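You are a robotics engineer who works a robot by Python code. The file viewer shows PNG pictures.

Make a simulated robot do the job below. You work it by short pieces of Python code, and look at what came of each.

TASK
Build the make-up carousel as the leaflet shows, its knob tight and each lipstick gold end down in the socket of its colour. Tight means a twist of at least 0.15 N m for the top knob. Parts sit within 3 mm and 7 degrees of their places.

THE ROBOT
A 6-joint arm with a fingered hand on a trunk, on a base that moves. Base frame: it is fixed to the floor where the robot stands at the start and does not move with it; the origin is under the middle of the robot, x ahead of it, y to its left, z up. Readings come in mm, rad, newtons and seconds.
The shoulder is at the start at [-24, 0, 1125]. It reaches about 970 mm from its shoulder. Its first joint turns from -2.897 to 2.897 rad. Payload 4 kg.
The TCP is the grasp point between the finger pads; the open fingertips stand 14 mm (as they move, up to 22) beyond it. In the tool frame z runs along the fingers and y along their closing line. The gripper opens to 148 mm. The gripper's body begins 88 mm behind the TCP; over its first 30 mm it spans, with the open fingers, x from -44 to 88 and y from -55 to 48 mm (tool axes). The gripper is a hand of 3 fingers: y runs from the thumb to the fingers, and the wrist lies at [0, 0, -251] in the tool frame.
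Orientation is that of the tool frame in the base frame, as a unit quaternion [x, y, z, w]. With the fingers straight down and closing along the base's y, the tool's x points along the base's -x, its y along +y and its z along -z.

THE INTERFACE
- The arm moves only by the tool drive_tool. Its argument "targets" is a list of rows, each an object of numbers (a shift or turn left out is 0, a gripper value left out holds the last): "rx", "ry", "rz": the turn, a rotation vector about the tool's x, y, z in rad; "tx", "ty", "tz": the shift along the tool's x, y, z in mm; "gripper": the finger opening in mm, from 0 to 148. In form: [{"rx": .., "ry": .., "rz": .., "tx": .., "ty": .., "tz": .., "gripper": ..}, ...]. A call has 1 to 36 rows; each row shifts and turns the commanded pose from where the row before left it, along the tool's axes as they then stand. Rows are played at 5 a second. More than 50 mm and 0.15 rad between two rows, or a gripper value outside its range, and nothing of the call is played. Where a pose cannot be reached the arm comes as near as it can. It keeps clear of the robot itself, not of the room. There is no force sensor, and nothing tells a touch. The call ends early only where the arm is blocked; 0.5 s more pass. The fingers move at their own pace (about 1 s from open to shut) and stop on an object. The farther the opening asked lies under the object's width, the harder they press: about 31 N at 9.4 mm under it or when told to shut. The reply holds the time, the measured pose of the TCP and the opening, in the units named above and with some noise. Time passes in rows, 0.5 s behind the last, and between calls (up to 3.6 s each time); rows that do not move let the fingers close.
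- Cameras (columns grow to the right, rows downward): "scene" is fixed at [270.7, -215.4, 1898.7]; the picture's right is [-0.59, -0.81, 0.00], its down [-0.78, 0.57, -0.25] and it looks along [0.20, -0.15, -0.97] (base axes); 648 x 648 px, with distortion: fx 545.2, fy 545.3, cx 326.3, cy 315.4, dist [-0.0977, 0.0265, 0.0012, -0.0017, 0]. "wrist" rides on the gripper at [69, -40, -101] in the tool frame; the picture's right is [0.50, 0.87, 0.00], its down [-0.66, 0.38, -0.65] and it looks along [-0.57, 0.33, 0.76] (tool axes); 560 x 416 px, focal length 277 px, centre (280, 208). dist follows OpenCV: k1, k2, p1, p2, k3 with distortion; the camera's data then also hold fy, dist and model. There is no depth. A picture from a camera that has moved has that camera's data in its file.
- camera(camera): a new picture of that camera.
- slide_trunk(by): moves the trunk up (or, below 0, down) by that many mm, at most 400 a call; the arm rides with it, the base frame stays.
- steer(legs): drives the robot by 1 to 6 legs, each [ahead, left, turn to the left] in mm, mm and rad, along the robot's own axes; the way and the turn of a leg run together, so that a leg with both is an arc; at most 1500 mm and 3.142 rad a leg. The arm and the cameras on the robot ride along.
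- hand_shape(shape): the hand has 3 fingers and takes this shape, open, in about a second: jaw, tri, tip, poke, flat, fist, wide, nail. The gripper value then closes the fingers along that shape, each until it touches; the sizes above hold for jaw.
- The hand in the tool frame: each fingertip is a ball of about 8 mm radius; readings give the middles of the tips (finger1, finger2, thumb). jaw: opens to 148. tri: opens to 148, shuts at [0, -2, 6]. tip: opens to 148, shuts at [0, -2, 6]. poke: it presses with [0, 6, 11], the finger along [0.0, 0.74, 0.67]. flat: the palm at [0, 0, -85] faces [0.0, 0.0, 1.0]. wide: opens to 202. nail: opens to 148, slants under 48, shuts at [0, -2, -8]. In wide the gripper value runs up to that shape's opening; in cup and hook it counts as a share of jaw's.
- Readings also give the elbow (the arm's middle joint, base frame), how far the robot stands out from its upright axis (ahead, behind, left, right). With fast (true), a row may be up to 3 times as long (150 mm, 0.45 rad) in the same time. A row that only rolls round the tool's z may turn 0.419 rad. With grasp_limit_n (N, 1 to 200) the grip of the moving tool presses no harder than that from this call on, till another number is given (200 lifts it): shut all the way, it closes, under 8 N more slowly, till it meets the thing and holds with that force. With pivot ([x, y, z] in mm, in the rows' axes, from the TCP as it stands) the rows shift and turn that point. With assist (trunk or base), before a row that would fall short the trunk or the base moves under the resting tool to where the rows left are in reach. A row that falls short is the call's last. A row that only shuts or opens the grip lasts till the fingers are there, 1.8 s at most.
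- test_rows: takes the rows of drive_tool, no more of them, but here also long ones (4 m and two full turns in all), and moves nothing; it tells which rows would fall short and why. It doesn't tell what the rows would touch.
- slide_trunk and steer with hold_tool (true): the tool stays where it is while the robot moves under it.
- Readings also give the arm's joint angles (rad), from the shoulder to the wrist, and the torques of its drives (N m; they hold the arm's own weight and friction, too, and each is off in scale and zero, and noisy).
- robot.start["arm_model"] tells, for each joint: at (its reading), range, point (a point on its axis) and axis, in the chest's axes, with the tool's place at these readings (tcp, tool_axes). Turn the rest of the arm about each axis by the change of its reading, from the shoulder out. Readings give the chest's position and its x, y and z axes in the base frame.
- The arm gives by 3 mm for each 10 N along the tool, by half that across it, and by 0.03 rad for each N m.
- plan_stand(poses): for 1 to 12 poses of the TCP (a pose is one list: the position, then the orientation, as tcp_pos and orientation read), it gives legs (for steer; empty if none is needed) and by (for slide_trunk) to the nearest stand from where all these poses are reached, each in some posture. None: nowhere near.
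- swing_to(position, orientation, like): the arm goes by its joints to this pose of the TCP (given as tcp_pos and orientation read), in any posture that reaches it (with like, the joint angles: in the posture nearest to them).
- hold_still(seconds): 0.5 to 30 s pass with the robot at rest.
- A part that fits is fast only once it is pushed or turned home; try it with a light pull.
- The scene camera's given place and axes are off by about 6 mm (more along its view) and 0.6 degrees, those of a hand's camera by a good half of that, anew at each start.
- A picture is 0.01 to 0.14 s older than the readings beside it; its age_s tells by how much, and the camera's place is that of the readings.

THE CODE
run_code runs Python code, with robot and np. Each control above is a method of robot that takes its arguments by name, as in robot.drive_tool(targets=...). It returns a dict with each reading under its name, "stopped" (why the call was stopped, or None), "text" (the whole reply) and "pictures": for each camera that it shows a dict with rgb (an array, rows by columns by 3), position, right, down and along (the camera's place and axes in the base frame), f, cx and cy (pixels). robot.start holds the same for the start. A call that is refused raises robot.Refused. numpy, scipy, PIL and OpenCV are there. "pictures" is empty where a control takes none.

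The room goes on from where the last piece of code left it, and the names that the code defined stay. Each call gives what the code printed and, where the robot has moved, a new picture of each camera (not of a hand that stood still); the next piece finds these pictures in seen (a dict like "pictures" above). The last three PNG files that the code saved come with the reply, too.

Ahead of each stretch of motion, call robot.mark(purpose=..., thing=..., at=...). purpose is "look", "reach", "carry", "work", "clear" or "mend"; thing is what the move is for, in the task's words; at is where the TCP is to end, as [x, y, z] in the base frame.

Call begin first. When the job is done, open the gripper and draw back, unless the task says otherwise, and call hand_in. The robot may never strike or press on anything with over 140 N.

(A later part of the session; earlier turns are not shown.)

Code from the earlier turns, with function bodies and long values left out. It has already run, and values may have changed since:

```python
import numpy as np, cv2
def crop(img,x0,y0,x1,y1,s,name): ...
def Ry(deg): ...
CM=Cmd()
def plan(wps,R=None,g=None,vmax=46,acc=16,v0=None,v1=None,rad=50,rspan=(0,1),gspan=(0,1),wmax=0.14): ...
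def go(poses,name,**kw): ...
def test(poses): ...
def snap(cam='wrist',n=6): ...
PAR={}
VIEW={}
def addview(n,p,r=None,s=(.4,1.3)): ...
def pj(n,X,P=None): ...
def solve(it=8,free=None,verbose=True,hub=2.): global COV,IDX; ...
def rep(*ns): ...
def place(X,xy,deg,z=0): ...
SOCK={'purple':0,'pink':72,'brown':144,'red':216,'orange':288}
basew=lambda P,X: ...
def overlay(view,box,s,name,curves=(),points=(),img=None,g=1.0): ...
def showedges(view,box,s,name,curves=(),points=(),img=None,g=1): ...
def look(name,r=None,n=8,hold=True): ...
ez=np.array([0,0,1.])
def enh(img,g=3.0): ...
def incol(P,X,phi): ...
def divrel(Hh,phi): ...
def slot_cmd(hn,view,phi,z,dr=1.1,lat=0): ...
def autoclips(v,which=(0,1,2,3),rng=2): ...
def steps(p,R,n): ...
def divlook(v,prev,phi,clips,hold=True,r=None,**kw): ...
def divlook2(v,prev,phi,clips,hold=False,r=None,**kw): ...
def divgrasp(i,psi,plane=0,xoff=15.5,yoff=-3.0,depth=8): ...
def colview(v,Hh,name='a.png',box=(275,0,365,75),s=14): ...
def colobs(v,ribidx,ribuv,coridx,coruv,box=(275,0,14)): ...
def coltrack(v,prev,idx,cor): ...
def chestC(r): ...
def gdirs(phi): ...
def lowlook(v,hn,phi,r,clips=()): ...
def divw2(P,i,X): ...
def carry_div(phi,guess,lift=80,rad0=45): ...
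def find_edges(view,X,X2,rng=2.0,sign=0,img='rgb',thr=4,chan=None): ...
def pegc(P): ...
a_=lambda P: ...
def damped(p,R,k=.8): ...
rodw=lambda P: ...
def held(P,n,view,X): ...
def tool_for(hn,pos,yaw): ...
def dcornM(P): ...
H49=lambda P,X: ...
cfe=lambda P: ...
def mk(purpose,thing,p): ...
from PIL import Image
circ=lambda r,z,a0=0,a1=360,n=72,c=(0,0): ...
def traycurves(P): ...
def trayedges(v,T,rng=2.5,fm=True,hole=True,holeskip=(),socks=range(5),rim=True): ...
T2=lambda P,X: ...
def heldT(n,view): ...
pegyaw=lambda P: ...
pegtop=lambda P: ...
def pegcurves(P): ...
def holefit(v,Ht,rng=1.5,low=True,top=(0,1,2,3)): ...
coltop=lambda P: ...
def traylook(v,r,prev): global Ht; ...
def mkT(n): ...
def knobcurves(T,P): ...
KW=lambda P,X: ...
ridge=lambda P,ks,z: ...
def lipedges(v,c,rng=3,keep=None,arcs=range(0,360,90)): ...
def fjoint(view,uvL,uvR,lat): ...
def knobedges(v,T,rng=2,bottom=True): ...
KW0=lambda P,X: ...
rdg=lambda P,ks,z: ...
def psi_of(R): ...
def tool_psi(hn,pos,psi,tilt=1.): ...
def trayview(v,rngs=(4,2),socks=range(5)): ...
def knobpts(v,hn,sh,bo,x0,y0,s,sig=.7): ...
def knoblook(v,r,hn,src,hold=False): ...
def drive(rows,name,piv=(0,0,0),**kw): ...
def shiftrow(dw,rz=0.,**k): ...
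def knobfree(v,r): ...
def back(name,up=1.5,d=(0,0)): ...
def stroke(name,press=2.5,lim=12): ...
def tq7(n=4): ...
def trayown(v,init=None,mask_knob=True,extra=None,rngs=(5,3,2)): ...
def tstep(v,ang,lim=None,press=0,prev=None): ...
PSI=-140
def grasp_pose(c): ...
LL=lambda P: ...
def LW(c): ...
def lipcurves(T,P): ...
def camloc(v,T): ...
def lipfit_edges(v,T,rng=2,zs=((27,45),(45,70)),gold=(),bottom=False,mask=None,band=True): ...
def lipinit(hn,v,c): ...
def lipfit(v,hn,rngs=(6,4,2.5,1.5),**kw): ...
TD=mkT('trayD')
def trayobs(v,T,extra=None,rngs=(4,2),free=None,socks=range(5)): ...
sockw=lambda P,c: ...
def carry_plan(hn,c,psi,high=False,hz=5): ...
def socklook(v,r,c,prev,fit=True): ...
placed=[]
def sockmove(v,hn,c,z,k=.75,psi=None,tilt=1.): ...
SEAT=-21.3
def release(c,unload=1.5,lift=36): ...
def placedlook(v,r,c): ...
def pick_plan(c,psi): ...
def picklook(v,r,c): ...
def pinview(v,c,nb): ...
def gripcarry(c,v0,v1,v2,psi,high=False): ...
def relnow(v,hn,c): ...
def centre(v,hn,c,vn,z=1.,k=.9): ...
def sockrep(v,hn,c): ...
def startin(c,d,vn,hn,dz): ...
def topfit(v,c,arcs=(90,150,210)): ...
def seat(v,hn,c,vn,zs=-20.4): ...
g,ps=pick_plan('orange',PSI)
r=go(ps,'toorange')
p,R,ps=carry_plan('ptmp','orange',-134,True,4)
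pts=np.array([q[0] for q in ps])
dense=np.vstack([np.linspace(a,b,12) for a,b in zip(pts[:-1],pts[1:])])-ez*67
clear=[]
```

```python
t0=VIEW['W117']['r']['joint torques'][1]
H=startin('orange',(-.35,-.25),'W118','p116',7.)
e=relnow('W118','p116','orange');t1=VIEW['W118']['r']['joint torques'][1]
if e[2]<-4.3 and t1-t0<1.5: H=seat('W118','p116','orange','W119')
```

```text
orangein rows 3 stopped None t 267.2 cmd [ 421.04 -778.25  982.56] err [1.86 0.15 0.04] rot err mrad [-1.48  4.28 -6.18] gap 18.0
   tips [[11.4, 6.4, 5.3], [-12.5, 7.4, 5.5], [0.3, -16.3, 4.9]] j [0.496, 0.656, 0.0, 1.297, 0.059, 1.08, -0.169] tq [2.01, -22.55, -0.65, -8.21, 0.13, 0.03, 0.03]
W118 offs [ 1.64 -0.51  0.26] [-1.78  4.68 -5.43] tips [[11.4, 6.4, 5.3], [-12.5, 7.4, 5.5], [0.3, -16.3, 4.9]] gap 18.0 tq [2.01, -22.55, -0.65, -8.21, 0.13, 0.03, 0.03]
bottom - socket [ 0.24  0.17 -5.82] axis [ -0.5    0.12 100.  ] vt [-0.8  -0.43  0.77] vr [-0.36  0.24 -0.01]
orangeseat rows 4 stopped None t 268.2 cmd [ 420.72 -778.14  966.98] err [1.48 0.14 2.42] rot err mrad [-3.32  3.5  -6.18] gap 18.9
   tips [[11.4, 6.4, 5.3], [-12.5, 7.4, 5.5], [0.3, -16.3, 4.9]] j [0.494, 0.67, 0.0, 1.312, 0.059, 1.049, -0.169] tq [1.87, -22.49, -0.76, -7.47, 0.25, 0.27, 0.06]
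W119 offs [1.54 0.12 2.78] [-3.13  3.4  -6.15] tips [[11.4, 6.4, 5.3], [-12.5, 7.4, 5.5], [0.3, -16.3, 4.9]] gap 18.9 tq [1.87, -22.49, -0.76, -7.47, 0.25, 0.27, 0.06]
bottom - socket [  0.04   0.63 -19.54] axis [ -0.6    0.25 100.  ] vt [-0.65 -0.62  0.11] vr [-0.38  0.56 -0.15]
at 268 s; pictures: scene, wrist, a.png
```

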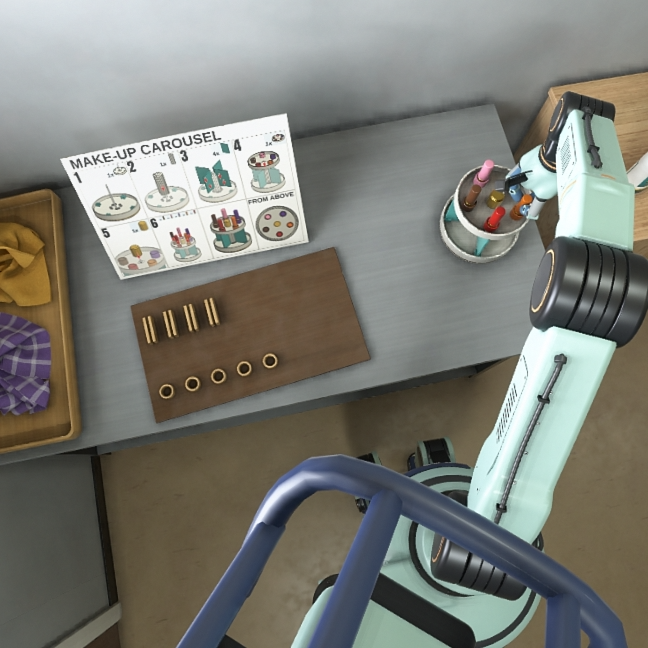

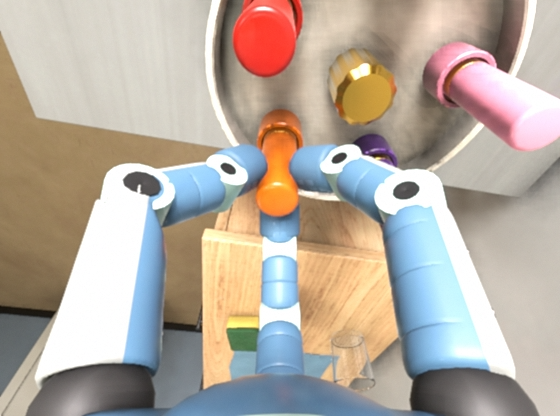

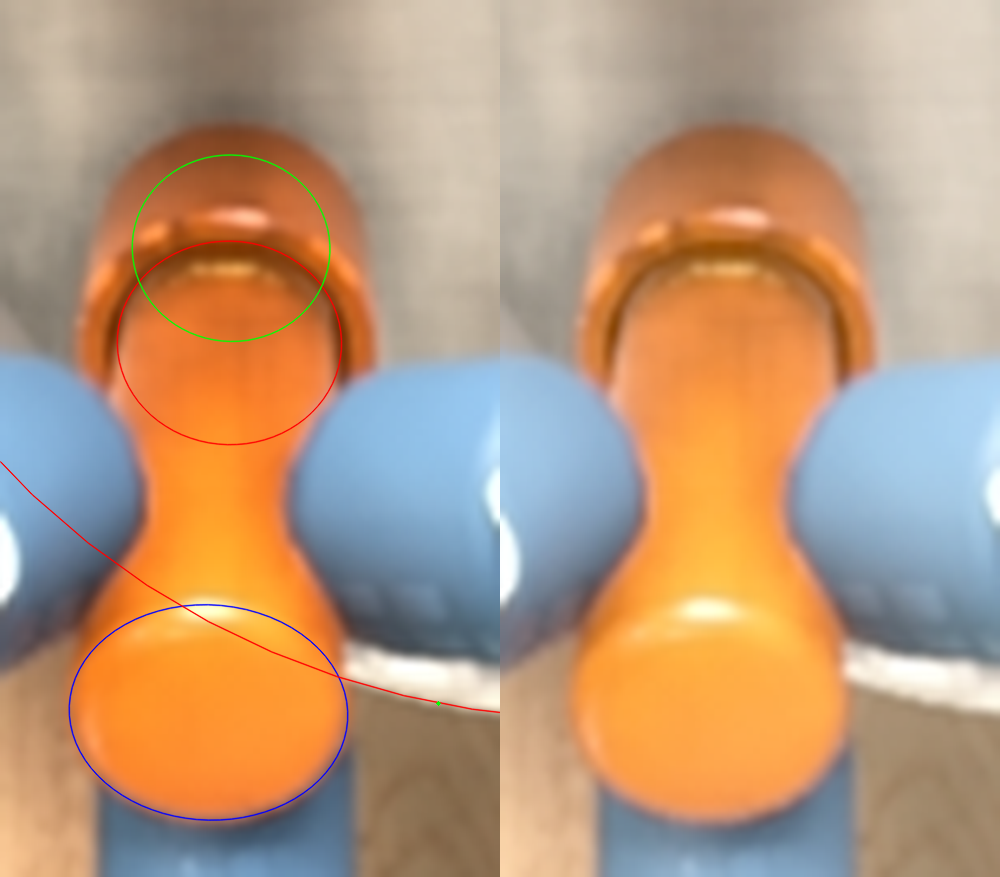

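```python
fin=np.array([438.,-625,1045])
c0=CM.p.copy();rel=[(c0,CM.R,38)];CM.g=38
ps=plan([c0+ez*68,fin],R=Ry(-112),g=140,gspan=(.3,1),rspan=(.3,1),rad=24,acc=8)
for q in ps: print(q[0],q[2])
mk('clear','orange lipstick',fin)
r=go(rel+ps,'drawback');placed.append('orange')
w=look('W120',r,hold=False)
Image.fromarray(VIEW['W120']['p']['rgb'][40:330,130:430]).resize((1200,1160),Image.LANCZOS).save('a.png')
s=snap('scene',8);addview('S3',s);crop(s['rgb'],420,140,560,280,8,'b.png')
```

```text
[ 420.72 -778.14  974.4 ] None
[ 420.72 -778.14  989.05] None
[ 420.72 -778.14 1010.93] None
[ 422.26 -764.55 1034.39] 44.02794794552258
[ 426.29 -728.78 1038.21] 68.75035986449898
[ 430.25 -693.68 1040.5 ] 92.84680750351839
[ 433.4  -665.76 1042.33] 112.01999104327993
[ 435.74 -645.   1043.69] 126.26990259830914
[ 437.28 -631.41 1044.58] 135.5965248237888
[ 438. -625. 1045.] 140
drawback rows 11 stopped None t 271.5 cmd [ 438. -625. 1045.] err [ 1.7 -1.5  1.2] rot err mrad [ 1.12 -1.66 -3.05] gap 136.7
   tips [[67.4, 38.5, 6.2], [-66.3, 38.9, 6.1], [0.1, -77.9, 6.2]] j [0.288, 0.318, 0.0, 1.679, 0.047, 1.019, -0.347] tq [1.51, -17.01, -0.71, -8.45, 0.2, 0.15, 0.04]
W120 offs [ 1.76 -1.33  1.61] [ 1.29 -1.12 -3.69] tips [[67.4, 38.5, 6.2], [-66.3, 38.9, 6.1], [0.1, -77.9, 6.2]] gap 136.7 tq [1.51, -17.01, -0.71, -8.45, 0.2, 0.15, 0.04]
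at 272 s; pictures: scene, wrist, a.png, b.png
```

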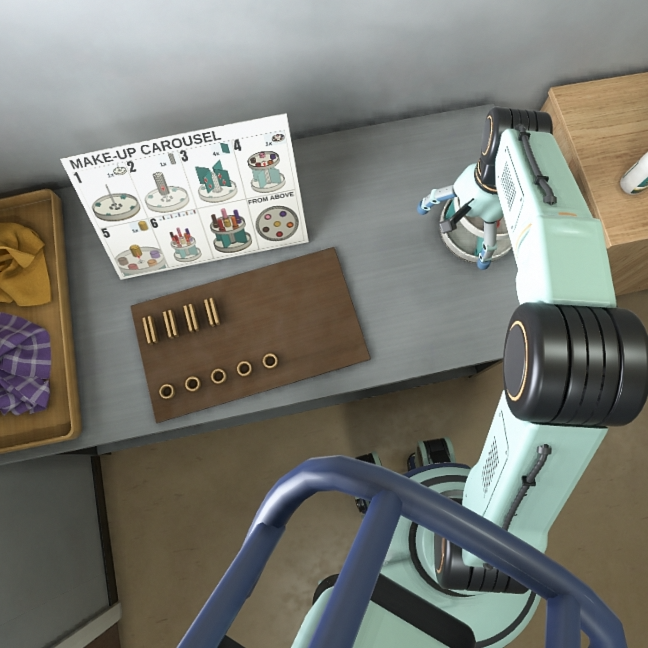

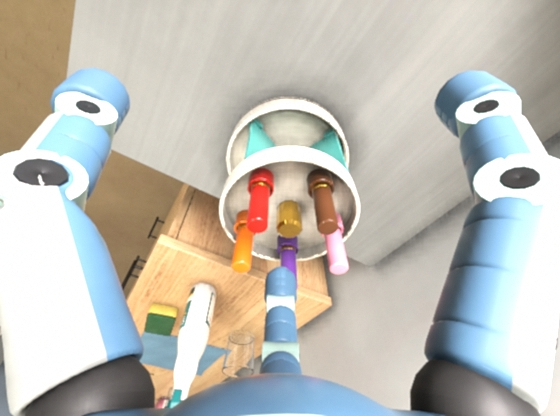

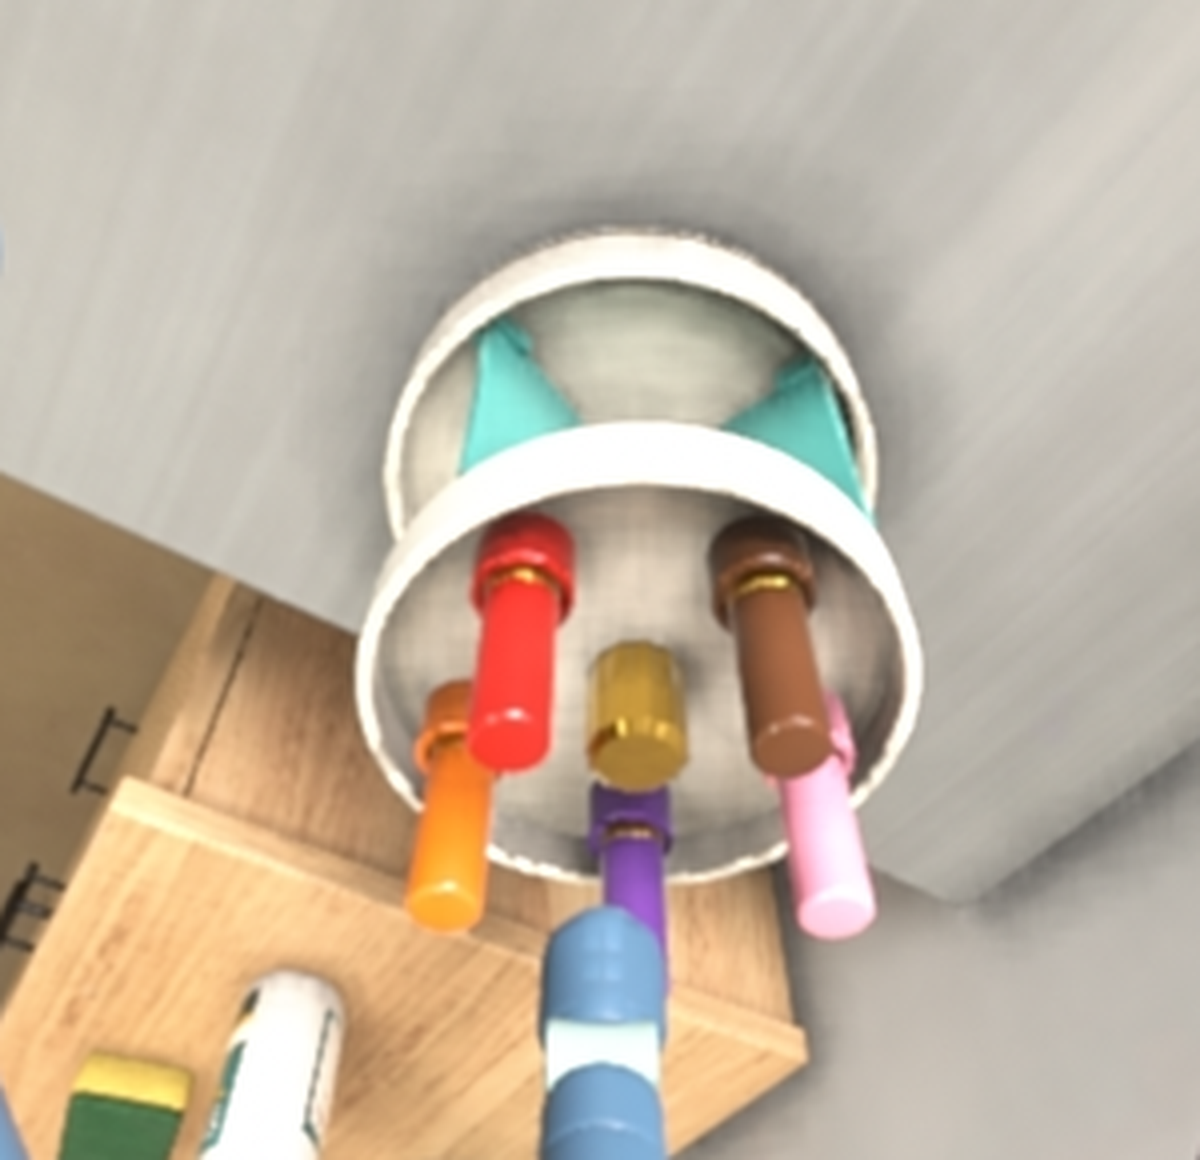

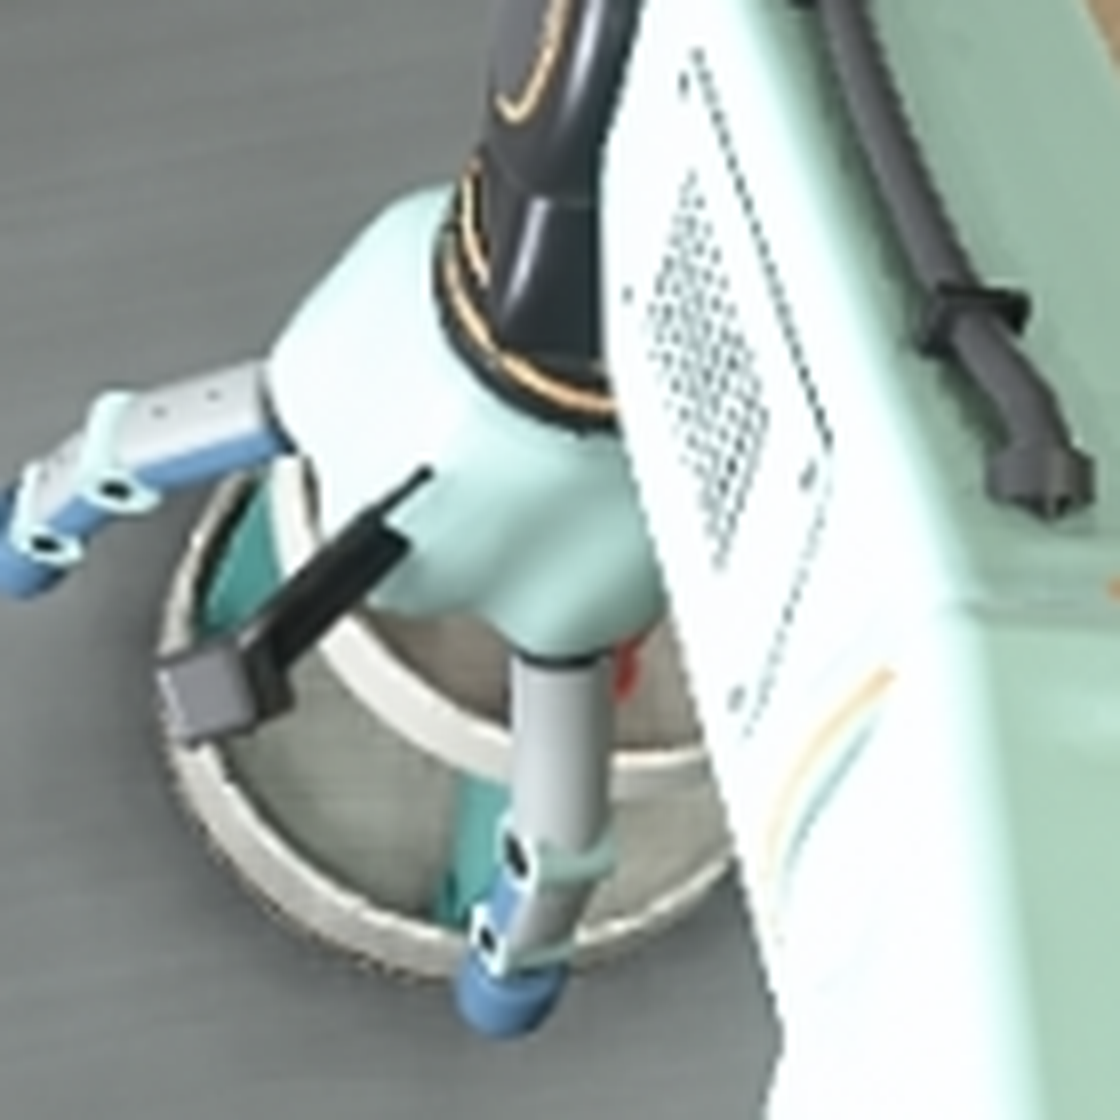

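```python
v='W120';Ml=np.zeros((416,560),np.uint8)
for o in placed: cv2.fillConvexPoly(Ml,cv2.convexHull(pj(v,np.r_[circ(12,-15),circ(12,56)]+sockw(PAR,o)).astype(np.int32)),1)
trayobs(v,TD,Ml>0,socks=());print(PAR['vt_'+v],PAR['vr_'+v])
for vv,c in (('W113','brown'),('W113','pink'),('W116','pink'),('W119','pink'),('W116','red'),('W120','red'),('W120','brown'),('W120','pink'),('W120','orange')): topfit(vv,c)
for c in SOCK: rep('top_'+c) if 'top_'+c in IDX else print('top_'+c,PAR['top_'+c])
cur=[circ(PAR['lr'][0],SEAT+1.4+PAR['lL'][0])+sockw(PAR,o) for o in placed]+[TD(PAR,circ(PAR['krt'][0],PAR['tzf'][0]+.4+PAR['kh'][0])),basew(PAR,circ(PAR['bRo'][0],PAR['bzr'][0])),TD(PAR,circ(PAR['tRo'][0],PAR['tzr'][0]))]
for phi in (90,180): cur.append(basew(PAR,place([[13.7,0,0],[78.6,0,0],[78.6,0,97.4]],(0,0),phi)))
overlay(v,(205,85,375,290),5.5,'a.png',cur)
d=np.abs(VIEW['S3']['p']['rgb'].astype(float)-VIEW['S']['p']['rgb']).mean(2)
Image.fromarray(np.hstack([VIEW['S']['p']['rgb'],np.repeat(np.clip(d*4,0,255).astype(np.uint8)[...,None],3,2)])).save('b.png')
```

```text
[-0.1  -0.33 -0.35] [ 0.53  0.57 -0.23]
top_brown [-0.51 -0.56  1.6 ] +- [0.29 0.96 1.27]
top_pink [-0.17  1.28  2.96] +- [0.12 0.47 0.52]
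top_pink [-0.14  0.3   2.12] +- [0.11 0.15 0.18]
top_pink [-0.13  0.4   2.38] +- [0.11 0.14 0.17]
top_red [-0.99 -0.21  1.11] +- [0.09 0.07 0.15]
top_red [-0.93 -0.18  1.2 ] +- [0.09 0.07 0.14]
top_brown [-0.4  -0.2   2.09] +- [0.14 0.39 0.46]
top_pink [-0.15  0.43  2.45] +- [0.11 0.14 0.16]
top_orange [ 0.86 -0.21  1.59] +- [0.3  1.15 0.85]
top_purple [ 0.59 -0.26  1.74]
top_pink [-0.15  0.43  2.45]
top_brown [-0.4  -0.2   2.09]
top_red [-0.93 -0.18  1.2 ]
top_orange [ 0.86 -0.21  1.59] +- [0.3  1.15 0.85]
at 272 s; pictures: a.png, b.png
```

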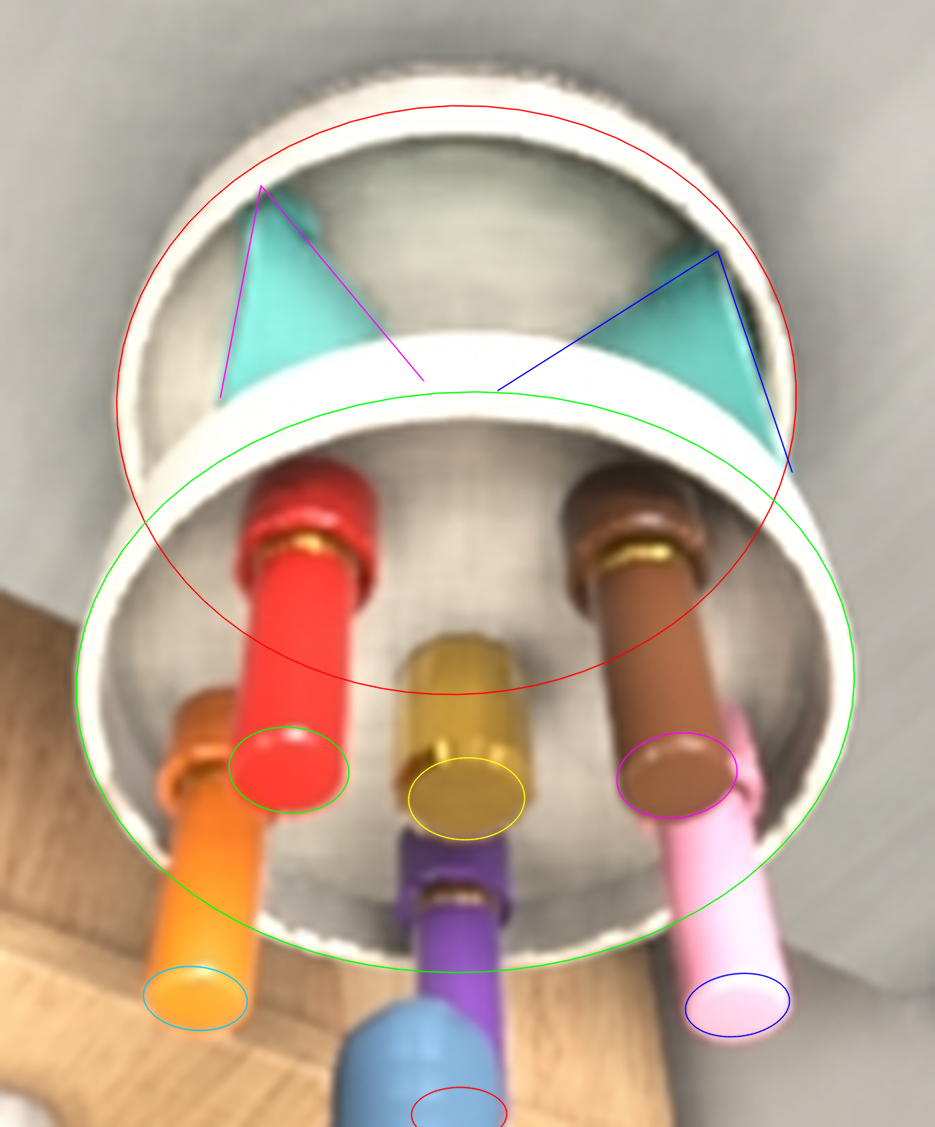

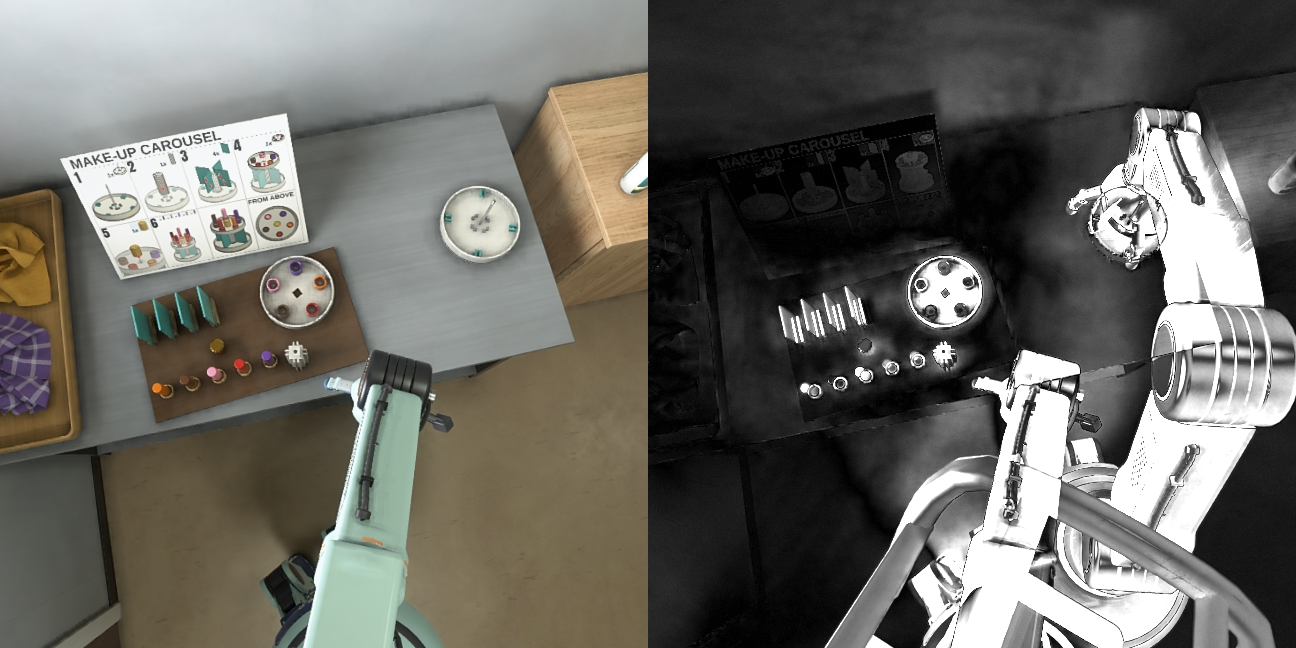

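Request:
hand_in()

```text
Handed in.
```

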